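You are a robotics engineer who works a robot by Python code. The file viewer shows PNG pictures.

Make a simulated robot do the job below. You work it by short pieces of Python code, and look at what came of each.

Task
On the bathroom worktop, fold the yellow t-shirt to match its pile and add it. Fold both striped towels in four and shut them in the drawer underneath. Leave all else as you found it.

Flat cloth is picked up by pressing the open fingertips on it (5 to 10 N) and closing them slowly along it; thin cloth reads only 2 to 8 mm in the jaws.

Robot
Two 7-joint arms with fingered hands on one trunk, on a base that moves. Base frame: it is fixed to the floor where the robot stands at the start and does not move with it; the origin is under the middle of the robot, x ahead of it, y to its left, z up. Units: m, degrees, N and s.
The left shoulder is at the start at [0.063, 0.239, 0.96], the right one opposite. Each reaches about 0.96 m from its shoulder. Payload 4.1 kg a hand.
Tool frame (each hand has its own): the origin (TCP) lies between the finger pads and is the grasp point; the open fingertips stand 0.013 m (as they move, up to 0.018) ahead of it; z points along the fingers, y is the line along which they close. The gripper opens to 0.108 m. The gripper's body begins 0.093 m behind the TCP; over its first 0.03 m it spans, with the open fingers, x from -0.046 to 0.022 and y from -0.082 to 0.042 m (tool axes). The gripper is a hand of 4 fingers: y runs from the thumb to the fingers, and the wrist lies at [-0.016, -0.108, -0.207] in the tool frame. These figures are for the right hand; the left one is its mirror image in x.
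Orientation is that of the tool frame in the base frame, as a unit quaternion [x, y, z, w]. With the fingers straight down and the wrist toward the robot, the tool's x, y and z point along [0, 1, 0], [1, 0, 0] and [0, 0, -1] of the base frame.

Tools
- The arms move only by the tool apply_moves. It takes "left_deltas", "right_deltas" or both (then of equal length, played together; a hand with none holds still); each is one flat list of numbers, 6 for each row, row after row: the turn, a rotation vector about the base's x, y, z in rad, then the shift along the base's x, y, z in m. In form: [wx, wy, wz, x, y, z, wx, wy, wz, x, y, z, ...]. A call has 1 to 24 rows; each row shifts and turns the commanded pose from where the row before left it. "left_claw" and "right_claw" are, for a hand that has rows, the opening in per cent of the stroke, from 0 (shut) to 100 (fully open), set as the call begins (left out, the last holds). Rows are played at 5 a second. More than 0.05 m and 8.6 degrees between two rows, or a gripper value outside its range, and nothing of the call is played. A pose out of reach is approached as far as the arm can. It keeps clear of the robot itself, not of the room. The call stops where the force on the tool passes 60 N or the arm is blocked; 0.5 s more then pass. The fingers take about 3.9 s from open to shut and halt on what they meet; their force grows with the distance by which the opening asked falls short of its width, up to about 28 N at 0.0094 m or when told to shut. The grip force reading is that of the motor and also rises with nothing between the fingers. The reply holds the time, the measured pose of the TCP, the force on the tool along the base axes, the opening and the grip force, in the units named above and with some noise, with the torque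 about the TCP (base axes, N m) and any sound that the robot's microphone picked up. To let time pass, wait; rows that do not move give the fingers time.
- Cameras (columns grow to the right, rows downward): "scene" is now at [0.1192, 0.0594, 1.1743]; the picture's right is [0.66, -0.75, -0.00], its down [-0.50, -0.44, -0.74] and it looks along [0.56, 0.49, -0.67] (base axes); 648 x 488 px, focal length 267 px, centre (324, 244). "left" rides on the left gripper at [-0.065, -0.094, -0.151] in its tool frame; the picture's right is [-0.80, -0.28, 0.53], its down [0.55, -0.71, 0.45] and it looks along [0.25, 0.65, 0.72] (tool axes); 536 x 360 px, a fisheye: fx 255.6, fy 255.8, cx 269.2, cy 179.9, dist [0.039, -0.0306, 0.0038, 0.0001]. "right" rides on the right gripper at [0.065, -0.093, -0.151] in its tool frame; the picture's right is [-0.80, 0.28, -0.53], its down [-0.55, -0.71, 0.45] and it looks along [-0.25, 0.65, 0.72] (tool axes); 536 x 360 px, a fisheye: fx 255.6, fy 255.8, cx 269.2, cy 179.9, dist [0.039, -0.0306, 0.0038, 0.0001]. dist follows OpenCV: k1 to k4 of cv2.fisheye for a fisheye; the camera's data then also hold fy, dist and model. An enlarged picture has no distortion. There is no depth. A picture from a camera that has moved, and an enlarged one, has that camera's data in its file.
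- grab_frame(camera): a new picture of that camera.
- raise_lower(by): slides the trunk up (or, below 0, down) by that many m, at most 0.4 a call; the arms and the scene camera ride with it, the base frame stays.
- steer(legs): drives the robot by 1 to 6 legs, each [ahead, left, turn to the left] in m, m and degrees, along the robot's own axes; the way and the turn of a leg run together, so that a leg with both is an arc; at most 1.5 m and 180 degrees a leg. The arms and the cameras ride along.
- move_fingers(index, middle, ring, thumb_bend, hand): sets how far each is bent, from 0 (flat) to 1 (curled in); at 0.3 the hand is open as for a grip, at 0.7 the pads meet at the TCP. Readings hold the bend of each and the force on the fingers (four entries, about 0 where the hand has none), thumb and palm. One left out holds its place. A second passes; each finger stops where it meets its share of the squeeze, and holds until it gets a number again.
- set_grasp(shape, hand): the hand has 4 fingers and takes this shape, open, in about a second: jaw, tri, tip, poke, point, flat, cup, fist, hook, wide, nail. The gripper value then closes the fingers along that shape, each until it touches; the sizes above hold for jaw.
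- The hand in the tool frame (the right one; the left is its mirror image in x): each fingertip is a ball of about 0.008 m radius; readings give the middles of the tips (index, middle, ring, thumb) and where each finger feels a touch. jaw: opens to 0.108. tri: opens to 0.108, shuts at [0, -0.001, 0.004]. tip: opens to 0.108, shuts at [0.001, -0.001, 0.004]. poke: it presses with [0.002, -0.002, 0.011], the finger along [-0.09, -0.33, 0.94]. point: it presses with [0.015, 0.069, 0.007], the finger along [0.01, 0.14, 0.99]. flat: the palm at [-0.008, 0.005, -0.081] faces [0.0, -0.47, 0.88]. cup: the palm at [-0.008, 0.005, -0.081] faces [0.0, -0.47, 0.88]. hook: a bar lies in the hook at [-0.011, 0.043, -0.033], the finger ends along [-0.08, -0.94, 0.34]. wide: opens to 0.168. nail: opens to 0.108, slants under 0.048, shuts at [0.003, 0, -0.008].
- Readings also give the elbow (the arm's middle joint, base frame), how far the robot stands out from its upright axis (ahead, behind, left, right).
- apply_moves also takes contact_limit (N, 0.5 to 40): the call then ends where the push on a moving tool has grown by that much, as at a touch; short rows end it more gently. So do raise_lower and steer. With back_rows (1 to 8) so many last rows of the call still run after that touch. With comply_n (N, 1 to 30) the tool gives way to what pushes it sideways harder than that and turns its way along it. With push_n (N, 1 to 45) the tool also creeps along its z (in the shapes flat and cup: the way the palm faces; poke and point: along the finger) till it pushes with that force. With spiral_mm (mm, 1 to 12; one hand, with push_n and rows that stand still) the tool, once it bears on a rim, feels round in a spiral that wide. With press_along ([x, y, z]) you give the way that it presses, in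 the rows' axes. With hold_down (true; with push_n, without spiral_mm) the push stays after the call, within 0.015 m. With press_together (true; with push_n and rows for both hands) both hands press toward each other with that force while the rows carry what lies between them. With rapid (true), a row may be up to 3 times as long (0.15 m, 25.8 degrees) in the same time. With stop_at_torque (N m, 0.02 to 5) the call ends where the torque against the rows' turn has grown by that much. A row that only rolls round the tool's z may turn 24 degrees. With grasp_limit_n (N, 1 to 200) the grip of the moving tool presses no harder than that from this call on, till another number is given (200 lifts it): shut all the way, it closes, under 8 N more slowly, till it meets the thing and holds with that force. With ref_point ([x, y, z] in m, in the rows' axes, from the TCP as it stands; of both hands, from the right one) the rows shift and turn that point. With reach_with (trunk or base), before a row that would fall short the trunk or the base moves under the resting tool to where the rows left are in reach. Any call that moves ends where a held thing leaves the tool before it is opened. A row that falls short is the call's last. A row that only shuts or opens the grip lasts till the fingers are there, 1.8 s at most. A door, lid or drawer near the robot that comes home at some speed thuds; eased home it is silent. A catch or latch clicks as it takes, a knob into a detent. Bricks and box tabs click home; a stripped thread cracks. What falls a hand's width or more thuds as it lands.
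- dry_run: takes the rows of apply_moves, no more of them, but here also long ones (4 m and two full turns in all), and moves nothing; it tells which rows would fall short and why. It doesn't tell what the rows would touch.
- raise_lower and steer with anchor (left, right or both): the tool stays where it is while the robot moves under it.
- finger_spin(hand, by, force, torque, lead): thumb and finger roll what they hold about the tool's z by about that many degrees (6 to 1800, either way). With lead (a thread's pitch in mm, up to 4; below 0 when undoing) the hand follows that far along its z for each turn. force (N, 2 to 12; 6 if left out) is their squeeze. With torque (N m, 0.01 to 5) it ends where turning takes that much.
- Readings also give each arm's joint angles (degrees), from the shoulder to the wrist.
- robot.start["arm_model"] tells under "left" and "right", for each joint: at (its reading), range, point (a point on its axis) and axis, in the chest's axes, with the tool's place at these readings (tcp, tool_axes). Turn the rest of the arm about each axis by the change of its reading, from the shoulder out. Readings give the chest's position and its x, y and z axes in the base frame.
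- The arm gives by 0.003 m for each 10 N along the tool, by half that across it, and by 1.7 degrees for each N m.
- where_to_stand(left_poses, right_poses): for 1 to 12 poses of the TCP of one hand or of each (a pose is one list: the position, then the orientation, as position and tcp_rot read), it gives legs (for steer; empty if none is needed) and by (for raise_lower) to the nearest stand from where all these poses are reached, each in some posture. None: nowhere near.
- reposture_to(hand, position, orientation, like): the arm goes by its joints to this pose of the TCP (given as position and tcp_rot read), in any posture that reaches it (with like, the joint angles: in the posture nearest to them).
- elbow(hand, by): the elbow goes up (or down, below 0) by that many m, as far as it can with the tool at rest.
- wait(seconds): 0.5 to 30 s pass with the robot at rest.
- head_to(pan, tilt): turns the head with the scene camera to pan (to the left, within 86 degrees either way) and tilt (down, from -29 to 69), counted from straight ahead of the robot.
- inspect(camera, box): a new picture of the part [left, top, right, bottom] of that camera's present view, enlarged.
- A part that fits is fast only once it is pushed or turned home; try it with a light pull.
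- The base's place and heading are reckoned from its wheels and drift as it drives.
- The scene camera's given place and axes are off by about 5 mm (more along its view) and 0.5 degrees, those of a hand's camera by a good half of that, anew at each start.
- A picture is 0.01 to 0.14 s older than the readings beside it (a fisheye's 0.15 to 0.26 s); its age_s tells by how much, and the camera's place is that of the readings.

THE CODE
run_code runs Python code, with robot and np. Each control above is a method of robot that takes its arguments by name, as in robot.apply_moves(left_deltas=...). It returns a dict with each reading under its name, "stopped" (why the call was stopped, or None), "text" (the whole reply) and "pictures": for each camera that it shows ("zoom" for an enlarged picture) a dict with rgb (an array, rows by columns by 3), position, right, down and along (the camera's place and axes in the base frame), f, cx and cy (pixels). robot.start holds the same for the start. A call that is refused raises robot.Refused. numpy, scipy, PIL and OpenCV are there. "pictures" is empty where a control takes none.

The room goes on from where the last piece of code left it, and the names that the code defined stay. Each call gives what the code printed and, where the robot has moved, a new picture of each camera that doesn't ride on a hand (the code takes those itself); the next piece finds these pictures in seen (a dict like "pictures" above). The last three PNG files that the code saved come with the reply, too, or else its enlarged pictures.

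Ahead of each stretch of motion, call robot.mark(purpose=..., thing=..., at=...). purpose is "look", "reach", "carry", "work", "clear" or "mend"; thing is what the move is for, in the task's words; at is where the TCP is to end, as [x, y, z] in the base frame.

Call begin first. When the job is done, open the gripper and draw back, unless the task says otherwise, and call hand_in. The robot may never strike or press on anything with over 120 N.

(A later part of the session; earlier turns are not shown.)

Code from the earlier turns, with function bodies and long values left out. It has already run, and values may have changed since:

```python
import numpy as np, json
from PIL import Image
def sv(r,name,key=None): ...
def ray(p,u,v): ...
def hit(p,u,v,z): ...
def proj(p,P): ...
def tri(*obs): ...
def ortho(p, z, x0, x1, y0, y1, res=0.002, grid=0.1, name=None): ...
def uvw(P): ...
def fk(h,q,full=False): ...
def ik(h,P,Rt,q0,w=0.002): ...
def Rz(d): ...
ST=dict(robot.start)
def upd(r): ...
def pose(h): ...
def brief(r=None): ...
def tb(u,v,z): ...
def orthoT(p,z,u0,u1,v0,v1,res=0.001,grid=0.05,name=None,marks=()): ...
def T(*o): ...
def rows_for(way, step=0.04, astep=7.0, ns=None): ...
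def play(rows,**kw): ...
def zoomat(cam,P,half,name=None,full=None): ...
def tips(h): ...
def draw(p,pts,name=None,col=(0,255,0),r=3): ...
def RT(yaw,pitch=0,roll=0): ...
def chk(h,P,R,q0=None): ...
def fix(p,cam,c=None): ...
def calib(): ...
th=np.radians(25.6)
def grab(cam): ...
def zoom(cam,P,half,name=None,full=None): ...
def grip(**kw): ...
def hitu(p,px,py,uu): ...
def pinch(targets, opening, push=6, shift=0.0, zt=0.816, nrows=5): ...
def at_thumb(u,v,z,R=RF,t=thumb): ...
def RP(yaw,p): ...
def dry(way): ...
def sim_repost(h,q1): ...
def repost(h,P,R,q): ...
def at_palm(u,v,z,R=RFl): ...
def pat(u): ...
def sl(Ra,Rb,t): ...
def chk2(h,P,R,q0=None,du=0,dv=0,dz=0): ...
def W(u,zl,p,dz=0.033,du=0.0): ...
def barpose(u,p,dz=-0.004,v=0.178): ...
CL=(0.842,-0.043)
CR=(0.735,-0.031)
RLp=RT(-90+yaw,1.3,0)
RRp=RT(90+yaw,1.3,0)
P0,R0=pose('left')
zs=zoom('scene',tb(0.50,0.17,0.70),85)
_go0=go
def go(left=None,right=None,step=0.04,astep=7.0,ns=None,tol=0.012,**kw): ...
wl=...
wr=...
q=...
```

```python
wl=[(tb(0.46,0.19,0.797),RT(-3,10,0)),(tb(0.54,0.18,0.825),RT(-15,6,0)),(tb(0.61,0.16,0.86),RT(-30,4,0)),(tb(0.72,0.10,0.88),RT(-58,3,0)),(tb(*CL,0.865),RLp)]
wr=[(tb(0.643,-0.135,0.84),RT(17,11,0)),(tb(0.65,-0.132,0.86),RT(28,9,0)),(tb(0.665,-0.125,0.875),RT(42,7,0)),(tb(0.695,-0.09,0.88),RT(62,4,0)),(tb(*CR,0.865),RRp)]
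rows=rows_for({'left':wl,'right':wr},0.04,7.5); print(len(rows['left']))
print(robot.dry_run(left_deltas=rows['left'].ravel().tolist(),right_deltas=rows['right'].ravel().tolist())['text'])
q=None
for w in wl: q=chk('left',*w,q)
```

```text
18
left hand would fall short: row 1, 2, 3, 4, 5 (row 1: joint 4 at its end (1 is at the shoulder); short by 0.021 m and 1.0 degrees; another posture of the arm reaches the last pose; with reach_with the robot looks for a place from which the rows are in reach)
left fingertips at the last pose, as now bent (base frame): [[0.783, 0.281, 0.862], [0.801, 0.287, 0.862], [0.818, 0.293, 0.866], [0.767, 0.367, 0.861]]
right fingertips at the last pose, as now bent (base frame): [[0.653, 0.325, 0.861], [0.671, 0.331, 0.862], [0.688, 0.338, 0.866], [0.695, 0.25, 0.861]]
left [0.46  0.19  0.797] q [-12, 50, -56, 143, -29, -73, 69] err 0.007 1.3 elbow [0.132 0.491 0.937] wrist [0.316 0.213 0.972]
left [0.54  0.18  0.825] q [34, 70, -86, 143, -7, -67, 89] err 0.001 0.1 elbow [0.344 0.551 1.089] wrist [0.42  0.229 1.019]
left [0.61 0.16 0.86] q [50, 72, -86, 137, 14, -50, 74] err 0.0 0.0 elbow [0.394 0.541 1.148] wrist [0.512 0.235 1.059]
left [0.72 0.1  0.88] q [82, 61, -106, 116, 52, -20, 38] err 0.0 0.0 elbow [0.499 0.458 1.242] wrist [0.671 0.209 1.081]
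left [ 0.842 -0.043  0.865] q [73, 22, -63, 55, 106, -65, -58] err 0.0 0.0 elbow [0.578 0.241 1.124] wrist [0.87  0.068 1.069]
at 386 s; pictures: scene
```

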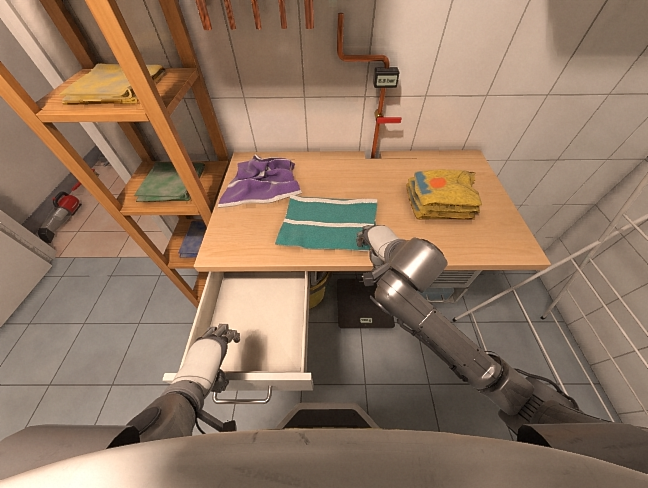

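```python
wl=[(tb(0.46,0.185,0.789),RT(0,14,0)),(tb(0.53,0.17,0.80),RT(-10,14,0)),(tb(0.575,0.15,0.835),RT(-22,10,0)),(tb(0.64,0.13,0.865),RT(-38,6,0)),(tb(0.73,0.09,0.88),RT(-60,3,0)),(tb(*CL,0.865),RLp)]
wr=[(tb(0.643,-0.135,0.84),RT(17,11,0)),(tb(0.645,-0.134,0.855),RT(24,10,0)),(tb(0.655,-0.13,0.868),RT(34,9,0)),(tb(0.67,-0.12,0.877),RT(46,7,0)),(tb(0.695,-0.09,0.88),RT(64,4,0)),(tb(*CR,0.865),RRp)]
rows=rows_for({'left':wl,'right':wr},0.04,7.5); print(len(rows['left']))
print(robot.dry_run(left_deltas=rows['left'].ravel().tolist(),right_deltas=rows['right'].ravel().tolist())['text'])
q=None
for w in wl: q=chk('left',*w,q)
```

```text
17
every row is in reach
left fingertips at the last pose, as now bent (base frame): [[0.783, 0.28, 0.862], [0.801, 0.287, 0.862], [0.818, 0.293, 0.866], [0.767, 0.366, 0.861]]
right fingertips at the last pose, as now bent (base frame): [[0.653, 0.325, 0.861], [0.671, 0.332, 0.862], [0.688, 0.339, 0.866], [0.695, 0.251, 0.861]]
left [0.46  0.185 0.789] q [-16, 45, -54, 141, -35, -72, 67] err 0.0 0.0 elbow [0.105 0.465 0.919] wrist [0.305 0.201 0.964]
left [0.53 0.17 0.8 ] q [-3, 48, -52, 139, -19, -68, 62] err 0.0 0.0 elbow [0.189 0.485 0.927] wrist [0.38  0.213 0.975]
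left [0.575 0.15  0.835] q [12, 53, -52, 140, 3, -67, 55] err 0.0 0.0 elbow [0.278 0.505 0.964] wrist [0.449 0.218 1.02 ]
left [0.64  0.13  0.865] q [30, 57, -52, 133, 31, -59, 40] err 0.0 0.0 elbow [0.366 0.509 1.023] wrist [0.548 0.222 1.059]
left [0.73 0.09 0.88] q [46, 50, -53, 113, 64, -56, 5] err 0.0 0.0 elbow [0.457 0.457 1.057] wrist [0.685 0.201 1.081]
left [ 0.842 -0.043  0.865] q [67, 17, -46, 56, 89, -74, -57] err 0.0 0.0 elbow [0.566 0.228 1.082] wrist [0.87  0.068 1.069]
at 386 s; pictures: scene
```

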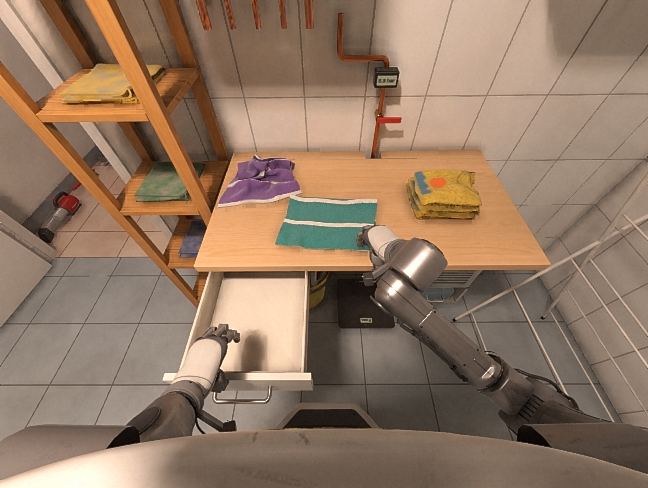

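```python
go(left=wl,right=wr,step=0.04,astep=7.5); brief()
print(np.array([uvw(t) for t in tips('left')])); print(np.array([uvw(t) for t in tips('right')]))
ps=grab('scene')
zs=zoom('scene',tb(0.80,-0.03,0.82),75); Image.fromarray(zs['rgb']).save('zs.png')
pl=grab('left'); Image.fromarray(pl['rgb']).save('l.png')
pr=grab('right'); Image.fromarray(pr['rgb']).save('r.png')
```

```text
t 390.7 stopped None
  left [ 0.841 -0.044  0.864] F [-0.9, 0.3, 0.1] open 0.0694 grip 0.0 q [71, 22, -59, 59, 100, -67, -56] el [0.575 0.25  1.11 ]
  right [ 0.735 -0.032  0.865] F [-0.4, 0.4, -1.2] open 0.0702 grip 0.1 q [48, 29, -44, 100, 72, -73, -23] el [ 0.499 -0.384  0.999]
[[ 0.828 -0.087  0.861]
 [ 0.847 -0.088  0.861]
 [ 0.865 -0.089  0.866]
 [ 0.851 -0.002  0.859]]
[[ 0.73   0.01   0.86 ]
 [ 0.749  0.008  0.861]
 [ 0.768  0.007  0.866]
 [ 0.736 -0.074  0.861]]
at 391 s; pictures: scene, zs.png, l.png, r.png
```

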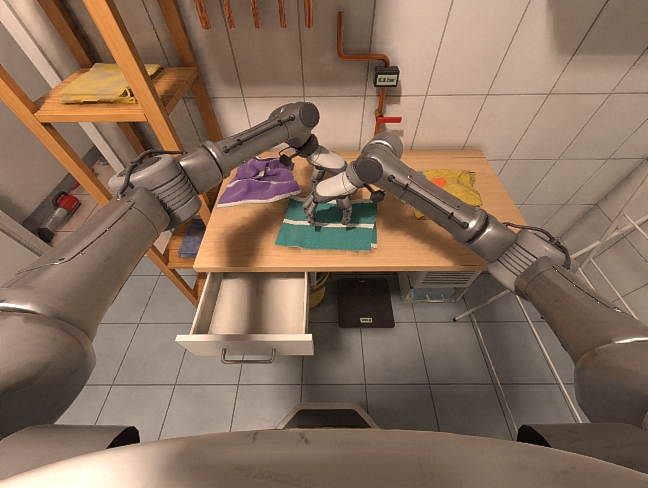

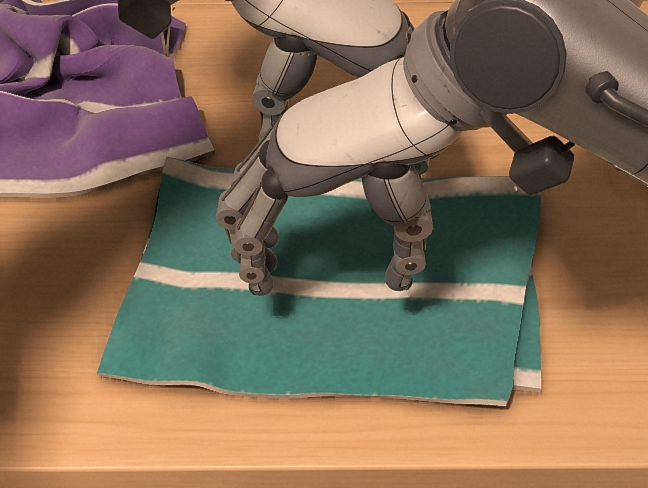

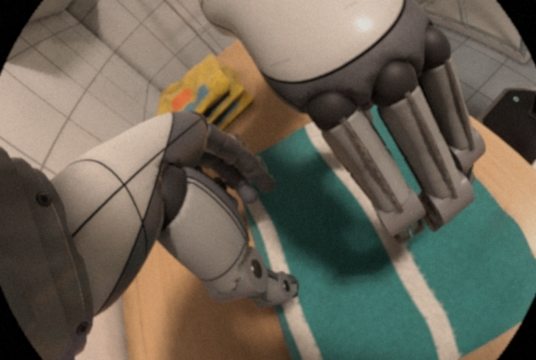

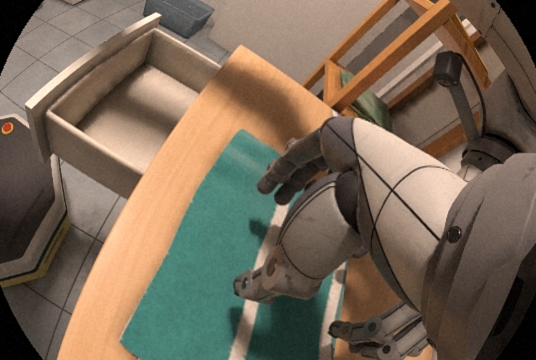

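```python
zs=zoom('scene',tb(0.53,0.17,0.72),85); Image.fromarray(zs['rgb']).save('zs.png')
print(uvw(hit(ps,312,335,0.77)),uvw(hit(ps,178,335,0.77)),uvw(hit(ps,250,361,0.701)))
wr=[(tb(0.60,0.06,0.865),RT(70,0,0)),(tb(0.53,0.12,0.82),RT(70,0,0)),(tb(0.52,0.13,0.738),RT(70,0,0)),(tb(0.40,0.13,0.738),RT(70,0,0))]
q=None
for w in wr: q=chk('right',*w,q)
dry({'right':wr})
```

```text
[0.46  0.011 0.77 ] [0.463 0.329 0.77 ] [0.42  0.167 0.701]
right [0.6   0.06  0.865] q [38, 17, -51, 120, 40, -84, 11] err 0.0 0.0 elbow [ 0.451 -0.325  0.918] wrist [ 0.578 -0.047  1.072]
right [0.53 0.12 0.82] q [32, 10, -62, 119, 27, -82, 16] err 0.0 0.0 elbow [ 0.413 -0.281  0.884] wrist [0.508 0.013 1.027]
right [0.52  0.13  0.738] q [27, 10, -68, 110, 21, -71, 13] err 0.0 0.0 elbow [ 0.379 -0.285  0.863] wrist [0.498 0.023 0.945]
right [0.4   0.13  0.738] q [16, 9, -78, 120, 6, -78, 19] err 0.0 0.0 elbow [ 0.305 -0.288  0.833] wrist [0.378 0.023 0.945]
every row is in reach
right fingertips at the last pose, as now bent (base frame): [[0.291, 0.331, 0.733], [0.31, 0.333, 0.734], [0.327, 0.336, 0.738], [0.313, 0.249, 0.735]]
at 391 s; pictures: scene, zs.png
```

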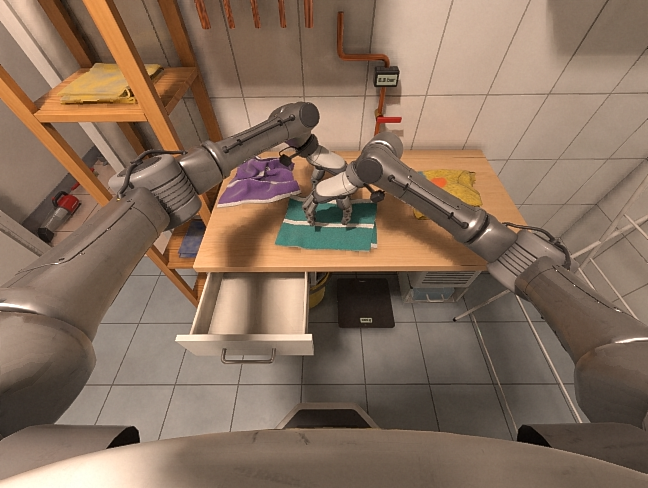

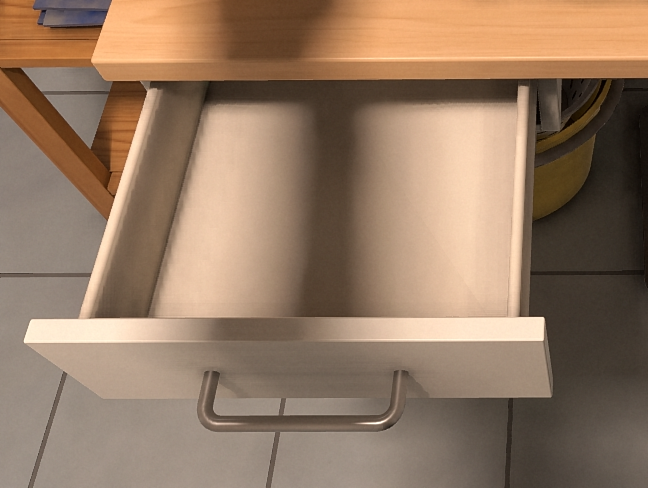

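```python
robot.mark(purpose='mend',thing='drawer',at=[float(x) for x in tb(0.395,0.13,0.745)])
go(right=[(tb(0.60,0.06,0.865),RRp),(tb(0.53,0.12,0.82),RRp),(tb(0.50,0.13,0.745),RRp)],step=[0.045,0.04,0.025])
r=go(right=[(tb(0.385,0.13,0.745),RRp)],step=0.012,contact_limit=7); brief()
ps=grab('scene')
zs=zoom('scene',tb(0.50,0.17,0.70),85); Image.fromarray(zs['rgb']).save('zs.png')
```

```text
t 398.9 stopped None
  left [ 0.841 -0.043  0.864] F [-0.4, 0.3, 1.1] open 0.0694 grip 0.0 q [71, 22, -59, 59, 100, -67, -56] el [0.575 0.25  1.109]
  right [0.386 0.131 0.746] F [2.4, 1.8, -0.5] open 0.0707 grip 0.0 q [20, 12, -79, 123, 17, -75, 10] el [ 0.33  -0.302  0.845]
at 399 s; pictures: scene, zs.png
```

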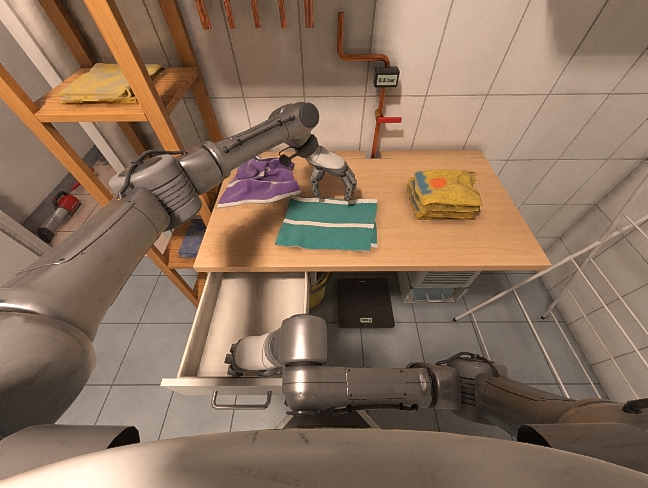

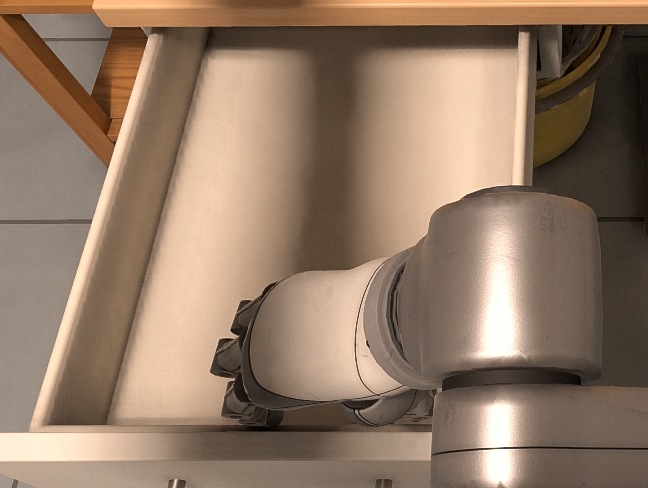

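```python
print('panel inner',uvw(hit(ps,165,378,0.77)),uvw(hit(zs,200,432,0.77)),'inner wall',uvw(hit(zs,150,425,0.748)))
zs=zoom('scene',tb(0.80,-0.03,0.82),75)
orthoT(zs,0.810,0.62,0.96,-0.25,0.17,res=0.0006,name='o.png',marks=[CL,CR])
```

```text
panel inner [0.37  0.328 0.77 ] [0.368 0.205 0.77 ] inner wall [0.376 0.243 0.748]
at 399 s; pictures: o.png
```

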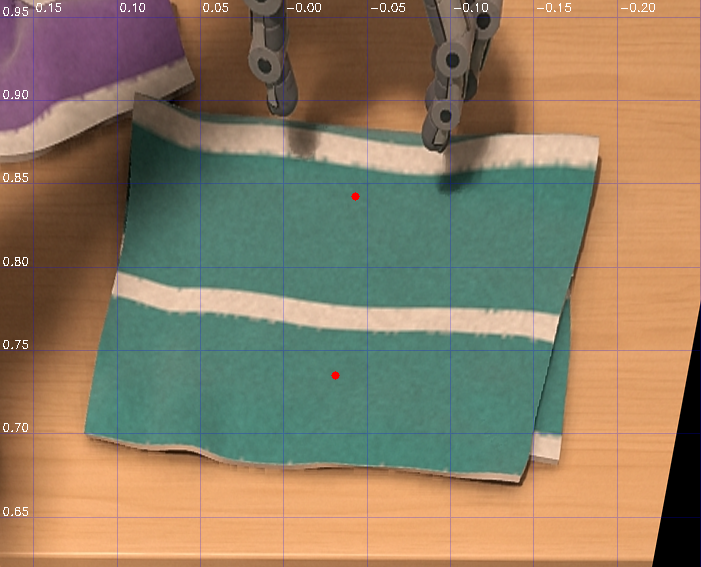

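```python
CR=(0.735,-0.028); CL=(0.840,-0.043)
robot.mark(purpose='reach',thing='middle of the teal striped towel',at=[float(x) for x in tb(*CR,0.82)])
go(right=[(tb(0.42,0.13,0.765),RRp),(tb(0.50,0.11,0.825),RRp),(tb(0.60,0.06,0.86),RRp),(tb(*CR,0.855),RRp)],step=[0.025,0.04,0.045,0.04])
r=pinch({'left':(tb(*CL,0),RLp),'right':(tb(*CR,0),RRp)},65,push=8,zt=0.828,nrows=9)
ps=grab('scene')
zs=zoom('scene',tb(0.80,-0.03,0.82),75); Image.fromarray(zs['rgb']).save('zs.png')
pl=grab('left'); Image.fromarray(pl['rgb']).save('l.png')
pr=grab('right'); Image.fromarray(pr['rgb']).save('r.png')
```

```text
t 411.5 stopped None
  left [ 0.838 -0.044  0.82 ] F [-1.7, -1.3, 8.7] open 0.0 grip 28.0 q [68, 19, -59, 54, 99, -66, -60] el [0.569 0.235 1.088]
  right [ 0.736 -0.027  0.82 ] F [1.0, 1.9, 8.8] open 0.0 grip 28.6 q [45, 27, -45, 96, 69, -70, -27] el [ 0.487 -0.374  0.978]
left [[-0.0107, 0.0039, 0.0047], [0.0137, 0.0034, 0.0047], [0.0284, -0.0002, 0.001], [-0.0003, -0.0153, 0.0045]]
right [[0.0085, 0.0024, 0.0043], [-0.0085, 0.0034, 0.0043], [-0.0269, 0.0025, 0.0009], [-0.0008, -0.0194, 0.0026]]
at 412 s; pictures: scene, zs.png, l.png, r.png
```

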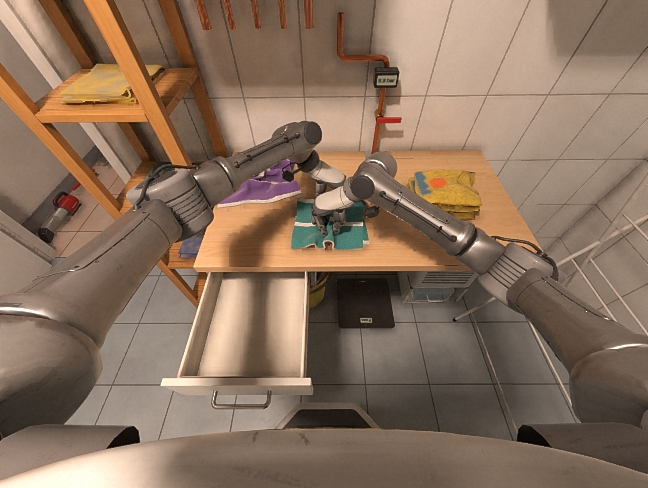

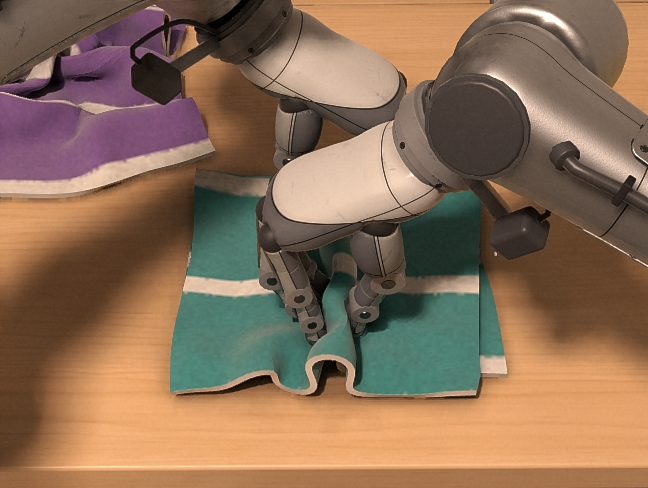

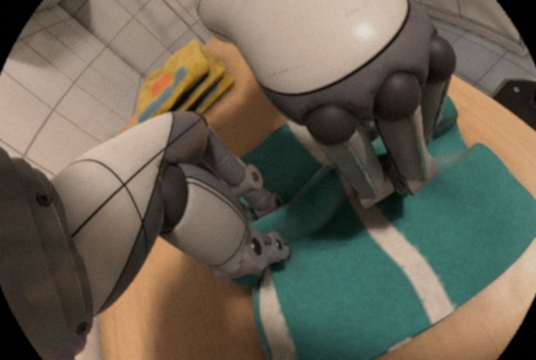

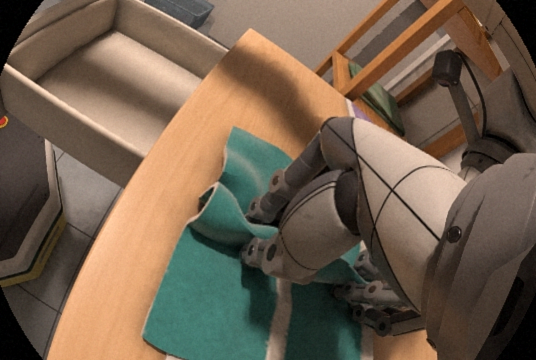

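```python
robot.mark(purpose='work',thing='teal striped towel',at=[float(x) for x in tb(*CR,0.975)])
PL,_=pose('left'); PR,_=pose('right')
go(left=(PL+np.array([0,0,0.07]),RLp),right=(PR+np.array([0,0,0.07]),RRp),step=0.012); brief()
ps=grab('scene')
zs=zoom('scene',tb(0.76,-0.03,0.84),60); Image.fromarray(zs['rgb']).save('zs.png')
pl=grab('left'); Image.fromarray(pl['rgb']).save('l.png')
pr=grab('right'); Image.fromarray(pr['rgb']).save('r.png')
```

```text
t 413.2 stopped None
  left [ 0.839 -0.043  0.886] F [-2.2, -1.6, -1.0] open 0.0 grip 27.7 q [71, 23, -57, 63, 99, -69, -52] el [0.576 0.257 1.115]
  right [ 0.736 -0.028  0.886] F [1.5, 1.8, -3.3] open 0.0 grip 28.0 q [49, 29, -42, 101, 72, -75, -21] el [ 0.504 -0.381  1.005]
at 414 s; pictures: scene, zs.png, l.png, r.png
```

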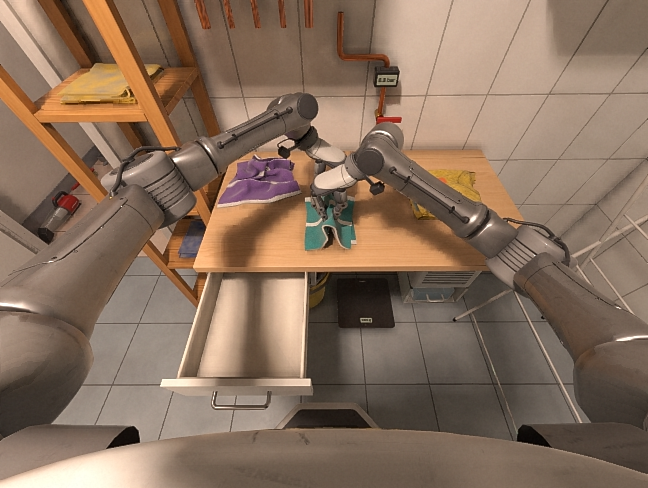

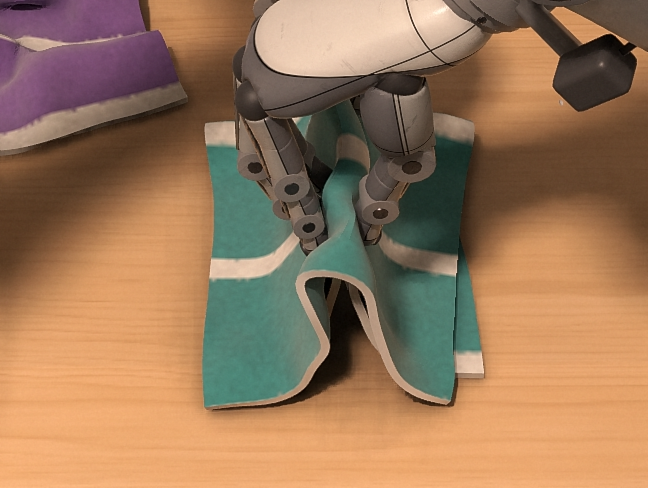

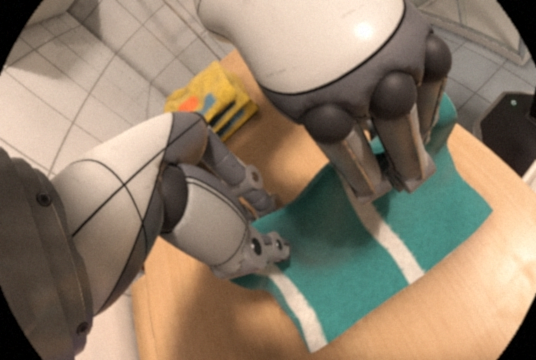

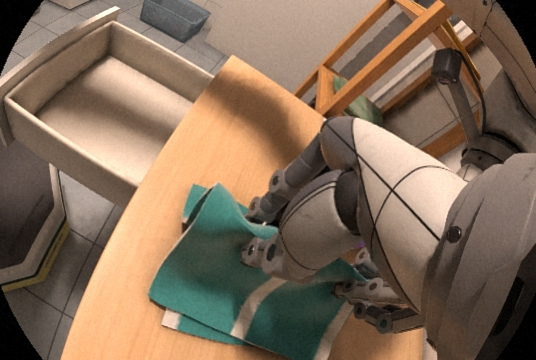

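```python
def pair(u,v,z,a,d=0.052):
    # centre of the two grips, a = turn of their line
    e=np.array([np.cos(np.radians(a-1.5)),np.sin(np.radians(a-1.5))])*d
    return (tb(u+e[0],v+e[1],z),RT(-90+a,1.3,0)),(tb(u-e[0],v-e[1],z),RT(90+a,1.3,0))
pts=[pair(0.787,-0.0355,0.935,-6),pair(0.76,-0.025,0.955,-5),pair(0.62,0.04,0.955,-1),pair(0.52,0.085,0.945,1),pair(0.51,0.095,0.87,1)]
wl=[p[0] for p in pts]; wr=[p[1] for p in pts]
rows=rows_for({'left':wl,'right':wr},[0.014,0.02,0.03,0.028,0.02]); print(len(rows['left']))
t=robot.dry_run(left_deltas=rows['left'].ravel().tolist(),right_deltas=rows['right'].ravel().tolist())['text']; print(t)
if 'every row is in reach' in t:
    robot.mark(purpose='carry',thing='teal striped towel',at=[float(x) for x in pair(0.51,0.215,0.69,1)[1][0]])
    go(left=wl,right=wr,step=[0.014,0.02,0.03,0.028,0.02]); brief()
ps=grab('scene')
zs=zoom('scene',tb(0.50,0.12,0.78),85); Image.fromarray(zs['rgb']).save('zs.png')
pl=grab('left'); Image.fromarray(pl['rgb']).save('l.png')
pr=grab('right'); Image.fromarray(pr['rgb']).save('r.png')
```

```text
20
every row is in reach
left fingertips at the last pose, as now bent (base frame): [[0.46, 0.321, 0.865], [0.481, 0.331, 0.865], [0.491, 0.342, 0.87], [0.46, 0.343, 0.866]]
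right fingertips at the last pose, as now bent (base frame): [[0.362, 0.281, 0.867], [0.378, 0.29, 0.865], [0.395, 0.297, 0.87], [0.381, 0.266, 0.867]]
t 418.1 stopped None
  left [0.561 0.096 0.871] F [-1.5, -1.4, 1.7] open 0.0 grip 28.1 q [44, 62, -60, 136, 75, -53, -12] el [0.416 0.514 1.094]
  right [0.457 0.097 0.871] F [1.8, 2.7, 0.7] open 0.0 grip 28.3 q [40, 18, -65, 134, 44, -82, 11] el [ 0.454 -0.322  0.925]
at 419 s; pictures: scene, zs.png, l.png, r.png
```

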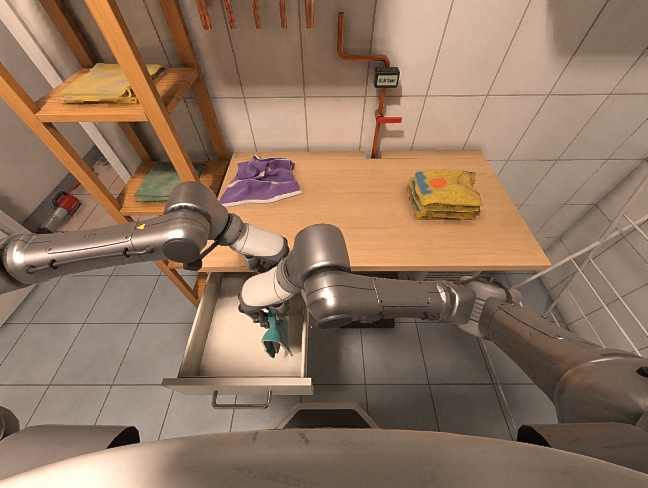

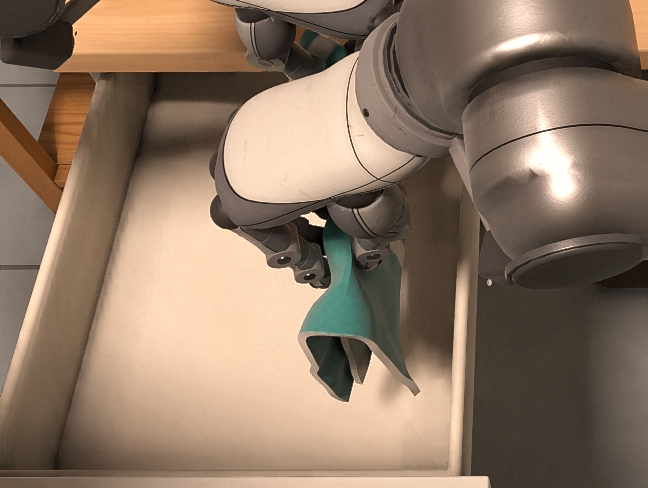

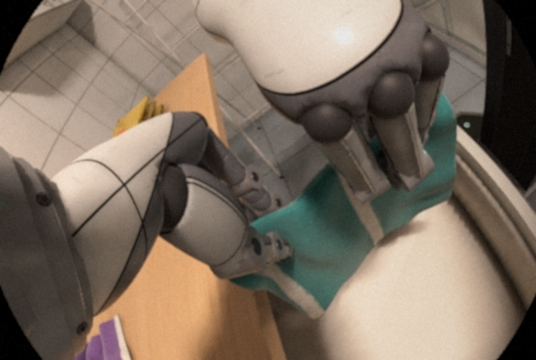

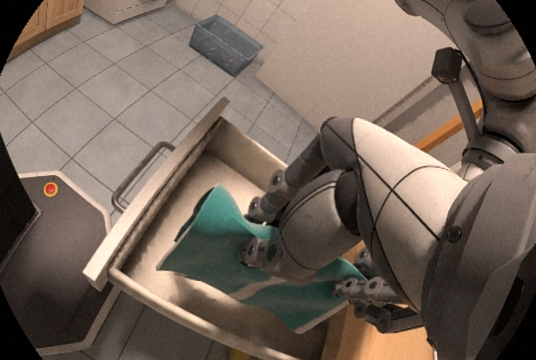

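```python
print(T((zs,417,392),(pr,157,268)), T((zs,349,401),(pl,454,201)))
pts=[pair(0.51,0.085,0.812,1),pair(0.51,0.098,0.785,1),pair(0.51,0.135,0.768,1),pair(0.51,0.175,0.737,1),pair(0.51,0.205,0.715,1)]
wl=[p[0] for p in pts]; wr=[p[1] for p in pts]
rows=rows_for({'left':wl,'right':wr},[0.016,0.012,0.012,0.012,0.012]); print(len(rows['left']))
t=robot.dry_run(left_deltas=rows['left'].ravel().tolist(),right_deltas=rows['right'].ravel().tolist())['text']; print(t)
if 'every row is in reach' in t:
    go(left=wl,right=wr,step=[0.016,0.012,0.012,0.012,0.012]); brief()
ps=grab('scene')
zs=zoom('scene',tb(0.50,0.15,0.72),75); Image.fromarray(zs['rgb']).save('zs.png')
pl=grab('left'); Image.fromarray(pl['rgb']).save('l.png')
pr=grab('right'); Image.fromarray(pr['rgb']).save('r.png')
```

```text
(array([0.41 , 0.055, 0.778]), [0.0, 0.0]) (array([0.411, 0.105, 0.742]), [0.0058, 0.0058])
20
every row is in reach
left fingertips at the last pose, as now bent (base frame): [[0.413, 0.419, 0.709], [0.435, 0.43, 0.709], [0.445, 0.441, 0.714], [0.413, 0.442, 0.71]]
right fingertips at the last pose, as now bent (base frame): [[0.316, 0.379, 0.71], [0.332, 0.388, 0.708], [0.348, 0.395, 0.713], [0.335, 0.364, 0.711]]
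t 423.8 stopped None
  left [0.561 0.204 0.714] F [-2.8, -3.1, 0.2] open 0.0 grip 28.2 q [32, 66, -66, 119, 83, -40, -43] el [0.357 0.54  1.069]
  right [0.457 0.206 0.715] F [3.0, 1.2, 0.1] open 0.0 grip 27.8 q [33, 4, -77, 103, 32, -63, 1] el [ 0.404 -0.239  0.881]
at 424 s; pictures: scene, zs.png, l.png, r.png
```

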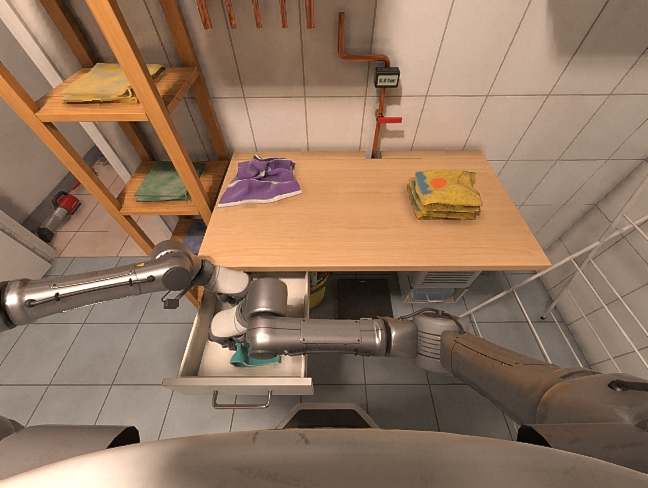

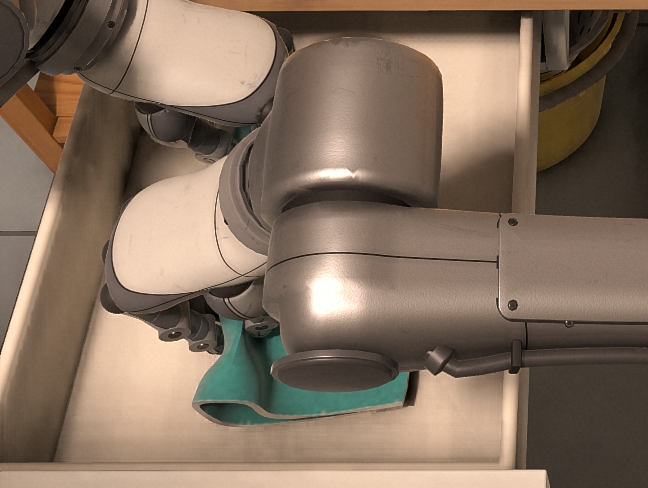

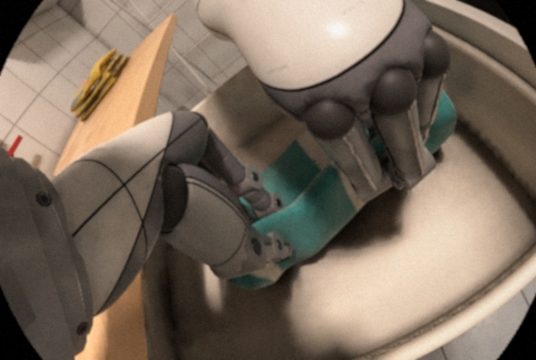

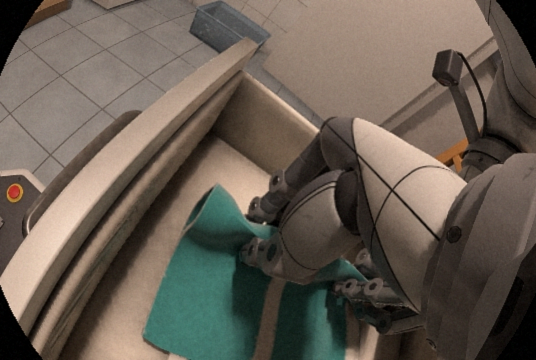

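```python
a,b=pair(0.51,0.216,0.703,1); go(left=a,right=b,step=0.009); brief()
robot.mark(purpose='clear',thing='teal striped towel',at=[float(x) for x in pair(0.51,0.225,0.80,1)[1][0]])
a,b=pair(0.51,0.231,0.708,1); go(left=a,right=b,ns=[6],left_claw=36,right_claw=36); brief()
pl=grab('left'); Image.fromarray(pl['rgb']).save('l0.png')
a,b=pair(0.51,0.236,0.745,1); c,d=pair(0.51,0.22,0.80,1); go(left=[a,c],right=[b,d],step=[0.012,0.025]); brief()
ps=grab('scene')
pl=grab('left'); Image.fromarray(pl['rgb']).save('l.png')
pr=grab('right'); Image.fromarray(pr['rgb']).save('r.png')
```

```text
t 424.7 stopped None
  left [0.562 0.215 0.703] F [-2.6, -3.4, 0.6] open 0.0 grip 27.5 q [32, 66, -66, 117, 85, -39, -46] el [0.354 0.54  1.067]
  right [0.458 0.216 0.703] F [2.5, 2.0, -0.2] open 0.0 grip 28.2 q [33, 3, -77, 99, 32, -61, 1] el [ 0.4   -0.232  0.878]
t 426.9 stopped None
  left [0.564 0.23  0.708] F [-0.5, 0.2, -0.5] open 0.0398 grip 0.2 q [32, 68, -66, 116, 88, -39, -49] el [0.35  0.545 1.076]
  right [0.459 0.23  0.707] F [-0.7, -0.6, -1.1] open 0.039 grip 0.2 q [34, 1, -77, 98, 31, -62, 1] el [ 0.402 -0.217  0.881]
t 428.8 stopped None
  left [0.563 0.22  0.8  ] F [-1.1, -0.2, 0.8] open 0.0398 grip 0.2 q [36, 75, -61, 127, 90, -43, -40] el [0.349 0.561 1.127]
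  right [0.459 0.22  0.799] F [0.6, 0.8, -1.9] open 0.039 grip 0.1 q [38, 2, -72, 110, 35, -74, 6] el [ 0.43  -0.216  0.901]
at 429 s; pictures: scene, l0.png, l.png, r.png
```

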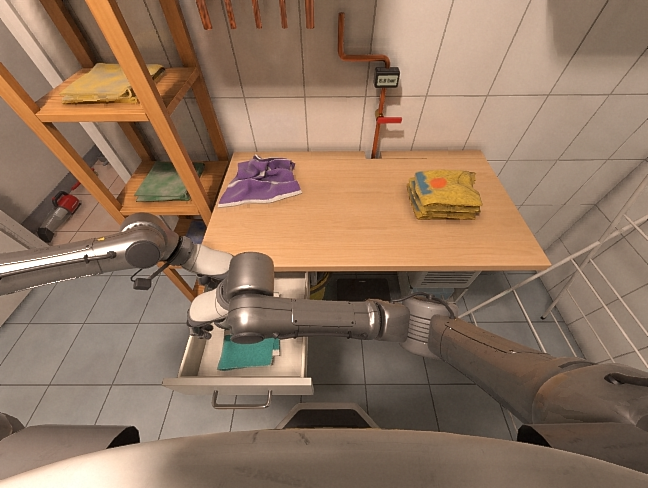

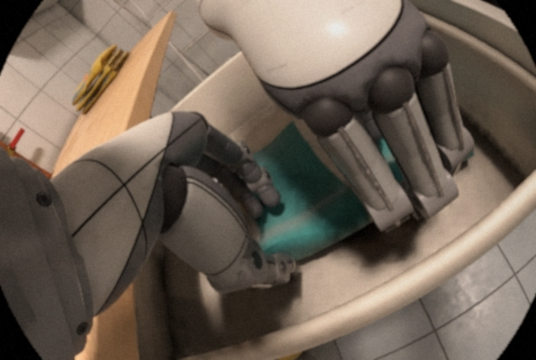

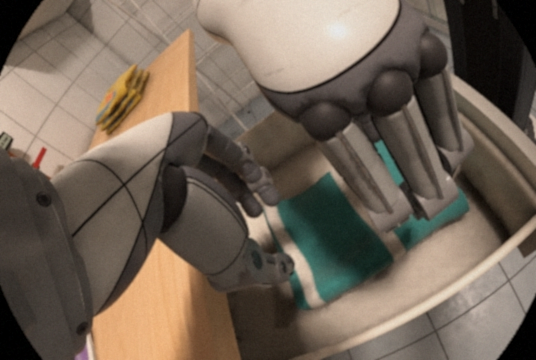

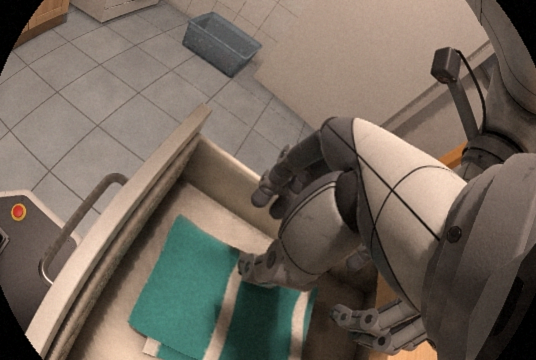

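```python
zp=zoom('scene',tb(0.98,0.21,0.81),52); Image.fromarray(zp['rgb']).save('zp.png')
orthoT(zp,0.806,0.80,1.18,0.0,0.38,res=0.0005,name='o.png')
orthoT(pr,0.68,0.36,0.66,0.0,0.34,res=0.0006,name='o2.png')
```

```text
at 429 s; pictures: zp.png, o.png, o2.png
```

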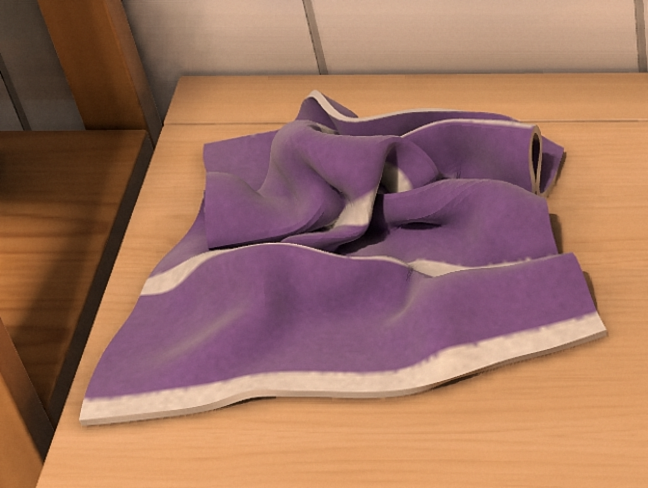

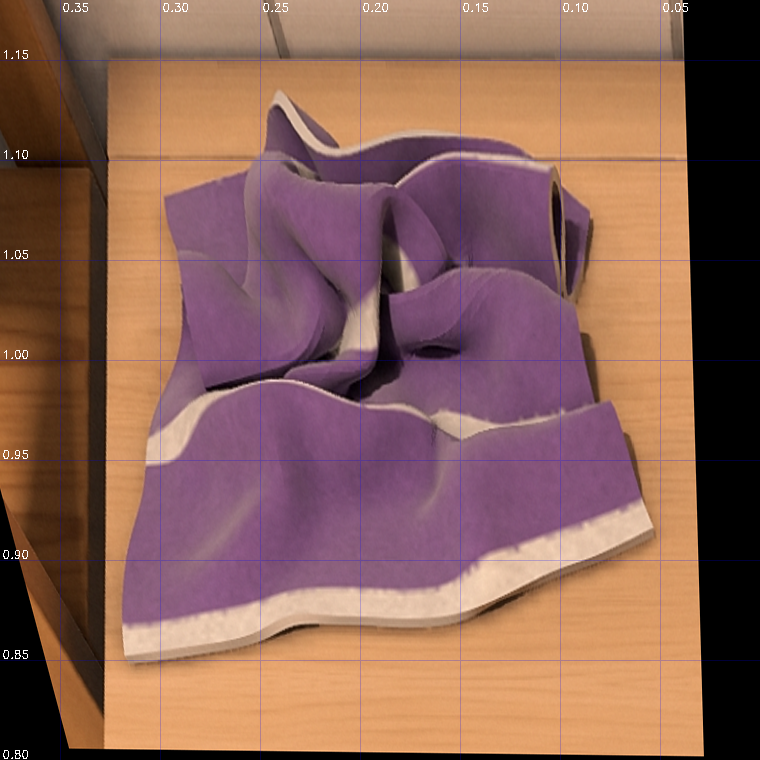

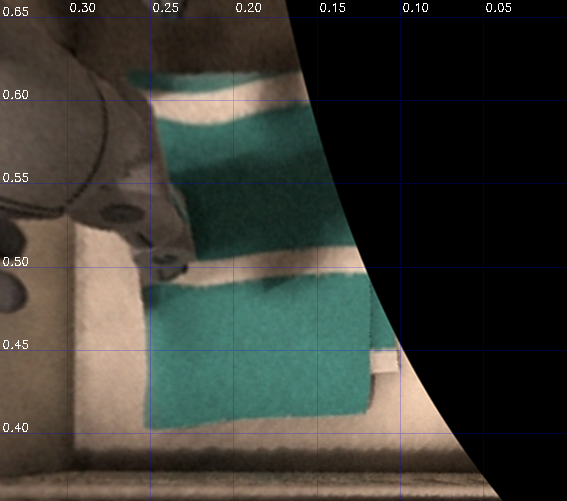

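```python
zq=zoom('scene',tb(0.87,0.36,0.95),80); 
pts=[tb(u,v,z) for z in (0.80,0.9,1.0,1.1) for (u,v) in ((0.87,0.35),)]
draw(zq,pts,'zq.png')
zl2=zoom('left',tb(0.87,0.35,0.85),70); draw(zl2,pts,'zl2.png')
PLq=(0.892,0.281); PRq=(0.934,0.099)
for dv in (0,0.08):
  for dz in (0,-0.05):
    print(dv,dz)
    chk2('left',tb(*PLq,0.816),RT(7,1.5,0),[40,25,-40,80,0,-70,40],dv=dv,dz=dz)
    chk2('right',tb(*PRq,0.816),RT(23,1.5,0),[50,10,-40,60,20,-70,20],dv=dv,dz=dz)
```

```text
0 0
left [0.892 0.281 0.816] q [38, 30, -27, 79, 20, -69, 38] err 0.0 0.0 elbow [0.453 0.367 0.958] wrist [0.777 0.283 1.02 ]
right [0.934 0.099 0.816] q [72, -9, -47, 23, 35, -44, 25] err 0.0 0.0 elbow [ 0.531 -0.104  1.077] wrist [0.835 0.04  1.02 ]
0 -0.05
left [0.892 0.281 0.816] q [40, 31, -25, 84, 22, -76, 37] err 0.0 0.0 elbow [0.464 0.373 0.923] wrist [0.777 0.283 1.02 ]
right [0.934 0.099 0.816] q [70, -6, -39, 36, 27, -55, 25] err 0.0 0.0 elbow [ 0.539 -0.127  1.022] wrist [0.836 0.04  1.02 ]
0.08 0
left [0.892 0.281 0.816] q [40, 23, -30, 79, 14, -73, 43] err 0.0 0.0 elbow [0.467 0.402 0.949] wrist [0.777 0.283 1.02 ]
right [0.934 0.099 0.816] q [59, 2, -37, 47, 25, -55, 21] err 0.0 0.0 elbow [ 0.53  -0.111  1.019] wrist [0.836 0.04  1.02 ]
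0.08 -0.05
left [0.892 0.281 0.816] q [42, 25, -28, 84, 16, -79, 42] err 0.0 0.0 elbow [0.479 0.406 0.914] wrist [0.777 0.283 1.02 ]
right [0.934 0.099 0.816] q [61, 3, -36, 53, 26, -63, 22] err 0.0 0.0 elbow [ 0.538 -0.121  0.979] wrist [0.836 0.04  1.02 ]
at 429 s; pictures: zq.png, zl2.png
```

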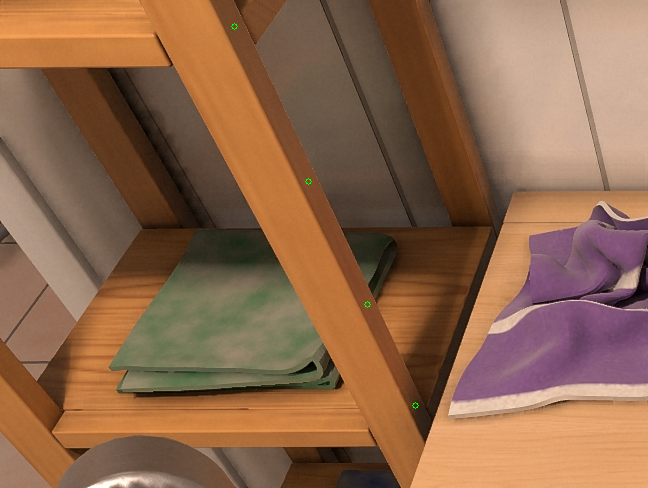

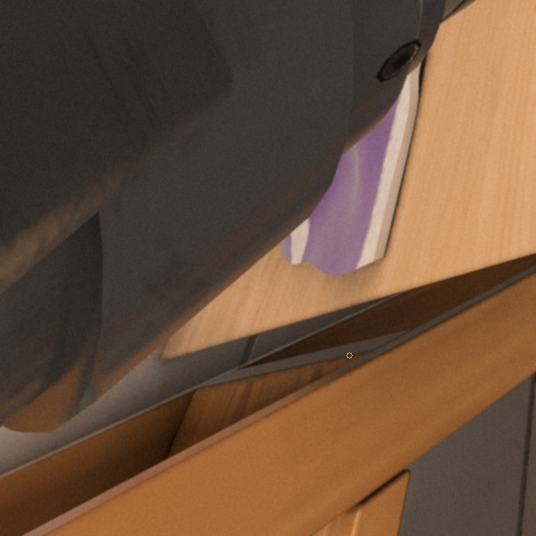

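```python
def hline(p,px):
    a=uvw(p['position']); b=uvw(hit(p,*px,0.8 if px is None else a[2]-0.1)); return a[:2],(b[:2]-a[:2])
def hl(p,px):
    d=ray(p,*px); d=d[1] if isinstance(d,tuple) else d
    c=np.array(p['position']); Rm=Rz(-np.degrees(th)); return (Rm@c)[:2],(Rm@d)[:2]
for pa,pb in (((290,180),(330,381)),((352,305),(100,508))):
    a,d=hl(zq,pa); b,e=hl(zl2,pb)
    s=np.linalg.solve(np.c_[d,-e],b-a); print((a+s[0]*d).round(3))
print(T((zp,82,424),(zl2,384,257)))
```

```text
[0.857 0.354]
[0.86  0.355]
(array([0.855, 0.319, 0.802]), [0.0014, 0.0014])
at 429 s; pictures: none, as the robot has not moved
```

```python
PLq=(0.893,0.279); PRq=(0.931,0.101)
RLq=RT(7,1.5,0); RRq=RT(22,1.5,0)
wl=[(tb(0.585,0.235,0.85),RT(-75,2,0)),(tb(0.70,0.26,0.885),RT(-40,2,0)),(tb(0.80,0.272,0.885),RT(-8,2,0)),(tb(*PLq,0.86),RLq)]
wr=[(tb(0.47,0.15,0.85),RT(80,2,0)),(tb(0.62,0.07,0.885),RT(55,2,0)),(tb(0.79,0.07,0.885),RT(32,2,0)),(tb(*PRq,0.86),RRq)]
rows=rows_for({'left':wl+[(tb(*PLq,0.812),RLq)],'right':wr+[(tb(*PRq,0.812),RRq)]},0.045,8); print(len(rows['left']))
print(robot.dry_run(left_deltas=rows['left'].ravel().tolist(),right_deltas=rows['right'].ravel().tolist())['text'])
q=None
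for w in wl: q=chk('left',*w,q)
q=None
for w in wr: q=chk('right',*w,q)
```

```text
17
every row is in reach
left fingertips at the last pose, as now bent (base frame): [[0.711, 0.645, 0.808], [0.702, 0.66, 0.808], [0.693, 0.675, 0.812], [0.66, 0.623, 0.808]]
right fingertips at the last pose, as now bent (base frame): [[0.807, 0.52, 0.808], [0.821, 0.507, 0.809], [0.835, 0.495, 0.813], [0.778, 0.472, 0.809]]
left [0.585 0.235 0.85 ] q [36, 80, -57, 130, 86, -39, -24] err 0.0 0.0 elbow [0.332 0.574 1.158] wrist [0.571 0.351 1.053]
left [0.7   0.26  0.885] q [34, 72, -47, 122, 60, -47, 19] err 0.0 0.0 elbow [0.352 0.557 1.115] wrist [0.622 0.347 1.088]
left [0.8   0.272 0.885] q [39, 58, -46, 108, 39, -64, 49] err 0.0 0.0 elbow [0.411 0.503 1.06 ] wrist [0.688 0.304 1.088]
left [0.893 0.279 0.86 ] q [47, 46, -49, 86, 34, -65, 55] err 0.0 0.0 elbow [0.474 0.435 1.045] wrist [0.778 0.281 1.064]
right [0.47 0.15 0.85] q [35, 8, -67, 125, 30, -84, 15] err 0.0 0.0 elbow [ 0.421 -0.263  0.891] wrist [0.466 0.034 1.053]
right [0.62  0.07  0.885] q [38, 14, -51, 120, 29, -87, 23] err 0.0 0.0 elbow [ 0.447 -0.302  0.915] wrist [ 0.567 -0.034  1.088]
right [0.79  0.07  0.885] q [49, 9, -46, 90, 24, -79, 32] err 0.0 0.0 elbow [ 0.501 -0.252  0.966] wrist [ 0.701 -0.005  1.088]
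right [0.931 0.101 0.86 ] q [70, -3, -48, 38, 32, -54, 31] err 0.0 0.0 elbow [ 0.543 -0.138  1.072] wrist [0.832 0.043 1.064]
at 429 s; pictures: scene
```

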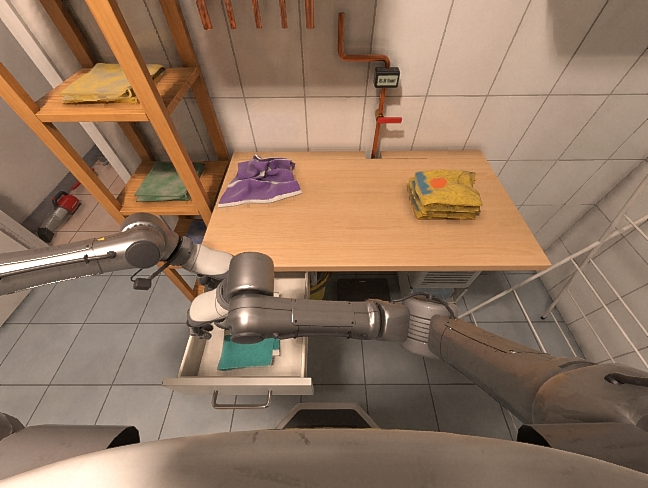

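```python
robot.mark(purpose='reach',thing='near corners of the purple striped towel',at=[float(x) for x in tb(*PLq,0.815)])
go(left=wl,right=wr,step=[0.04,0.045,0.045,0.032],astep=8,left_claw=41,right_claw=41); brief()
tl=np.array([uvw(t) for t in tips('left')]); tr=np.array([uvw(t) for t in tips('right')]); print(tl); print(tr)
ps=grab('scene')
pts=[tb(t[0],t[1],0.806) for t in list(tl)+list(tr)]
za=zoom('left',tb(*PLq,0.806),80); draw(za,pts,'za.png',r=4)
zb=zoom('right',tb(*PRq,0.806),80); draw(zb,pts,'zb.png',r=4)
zd=zoom('scene',tb(0.51,0.17,0.68),70); Image.fromarray(zd['rgb']).save('zd.png')
```

```text
t 433.5 stopped None
  left [0.893 0.278 0.86 ] F [-0.1, 0.1, 0.1] open 0.0442 grip 0.1 q [48, 48, -52, 88, 35, -65, 57] el [0.473 0.442 1.054]
  right [0.931 0.103 0.86 ] F [1.2, -0.5, -0.2] open 0.0432 grip 0.1 q [70, -1, -53, 42, 35, -55, 34] el [ 0.548 -0.153  1.073]
[[0.923 0.274 0.856]
 [0.921 0.292 0.856]
 [0.919 0.309 0.86 ]
 [0.862 0.277 0.856]]
[[0.955 0.122 0.856]
 [0.962 0.105 0.857]
 [0.969 0.089 0.861]
 [0.904 0.089 0.857]]
at 434 s; pictures: scene, za.png, zb.png, zd.png
```

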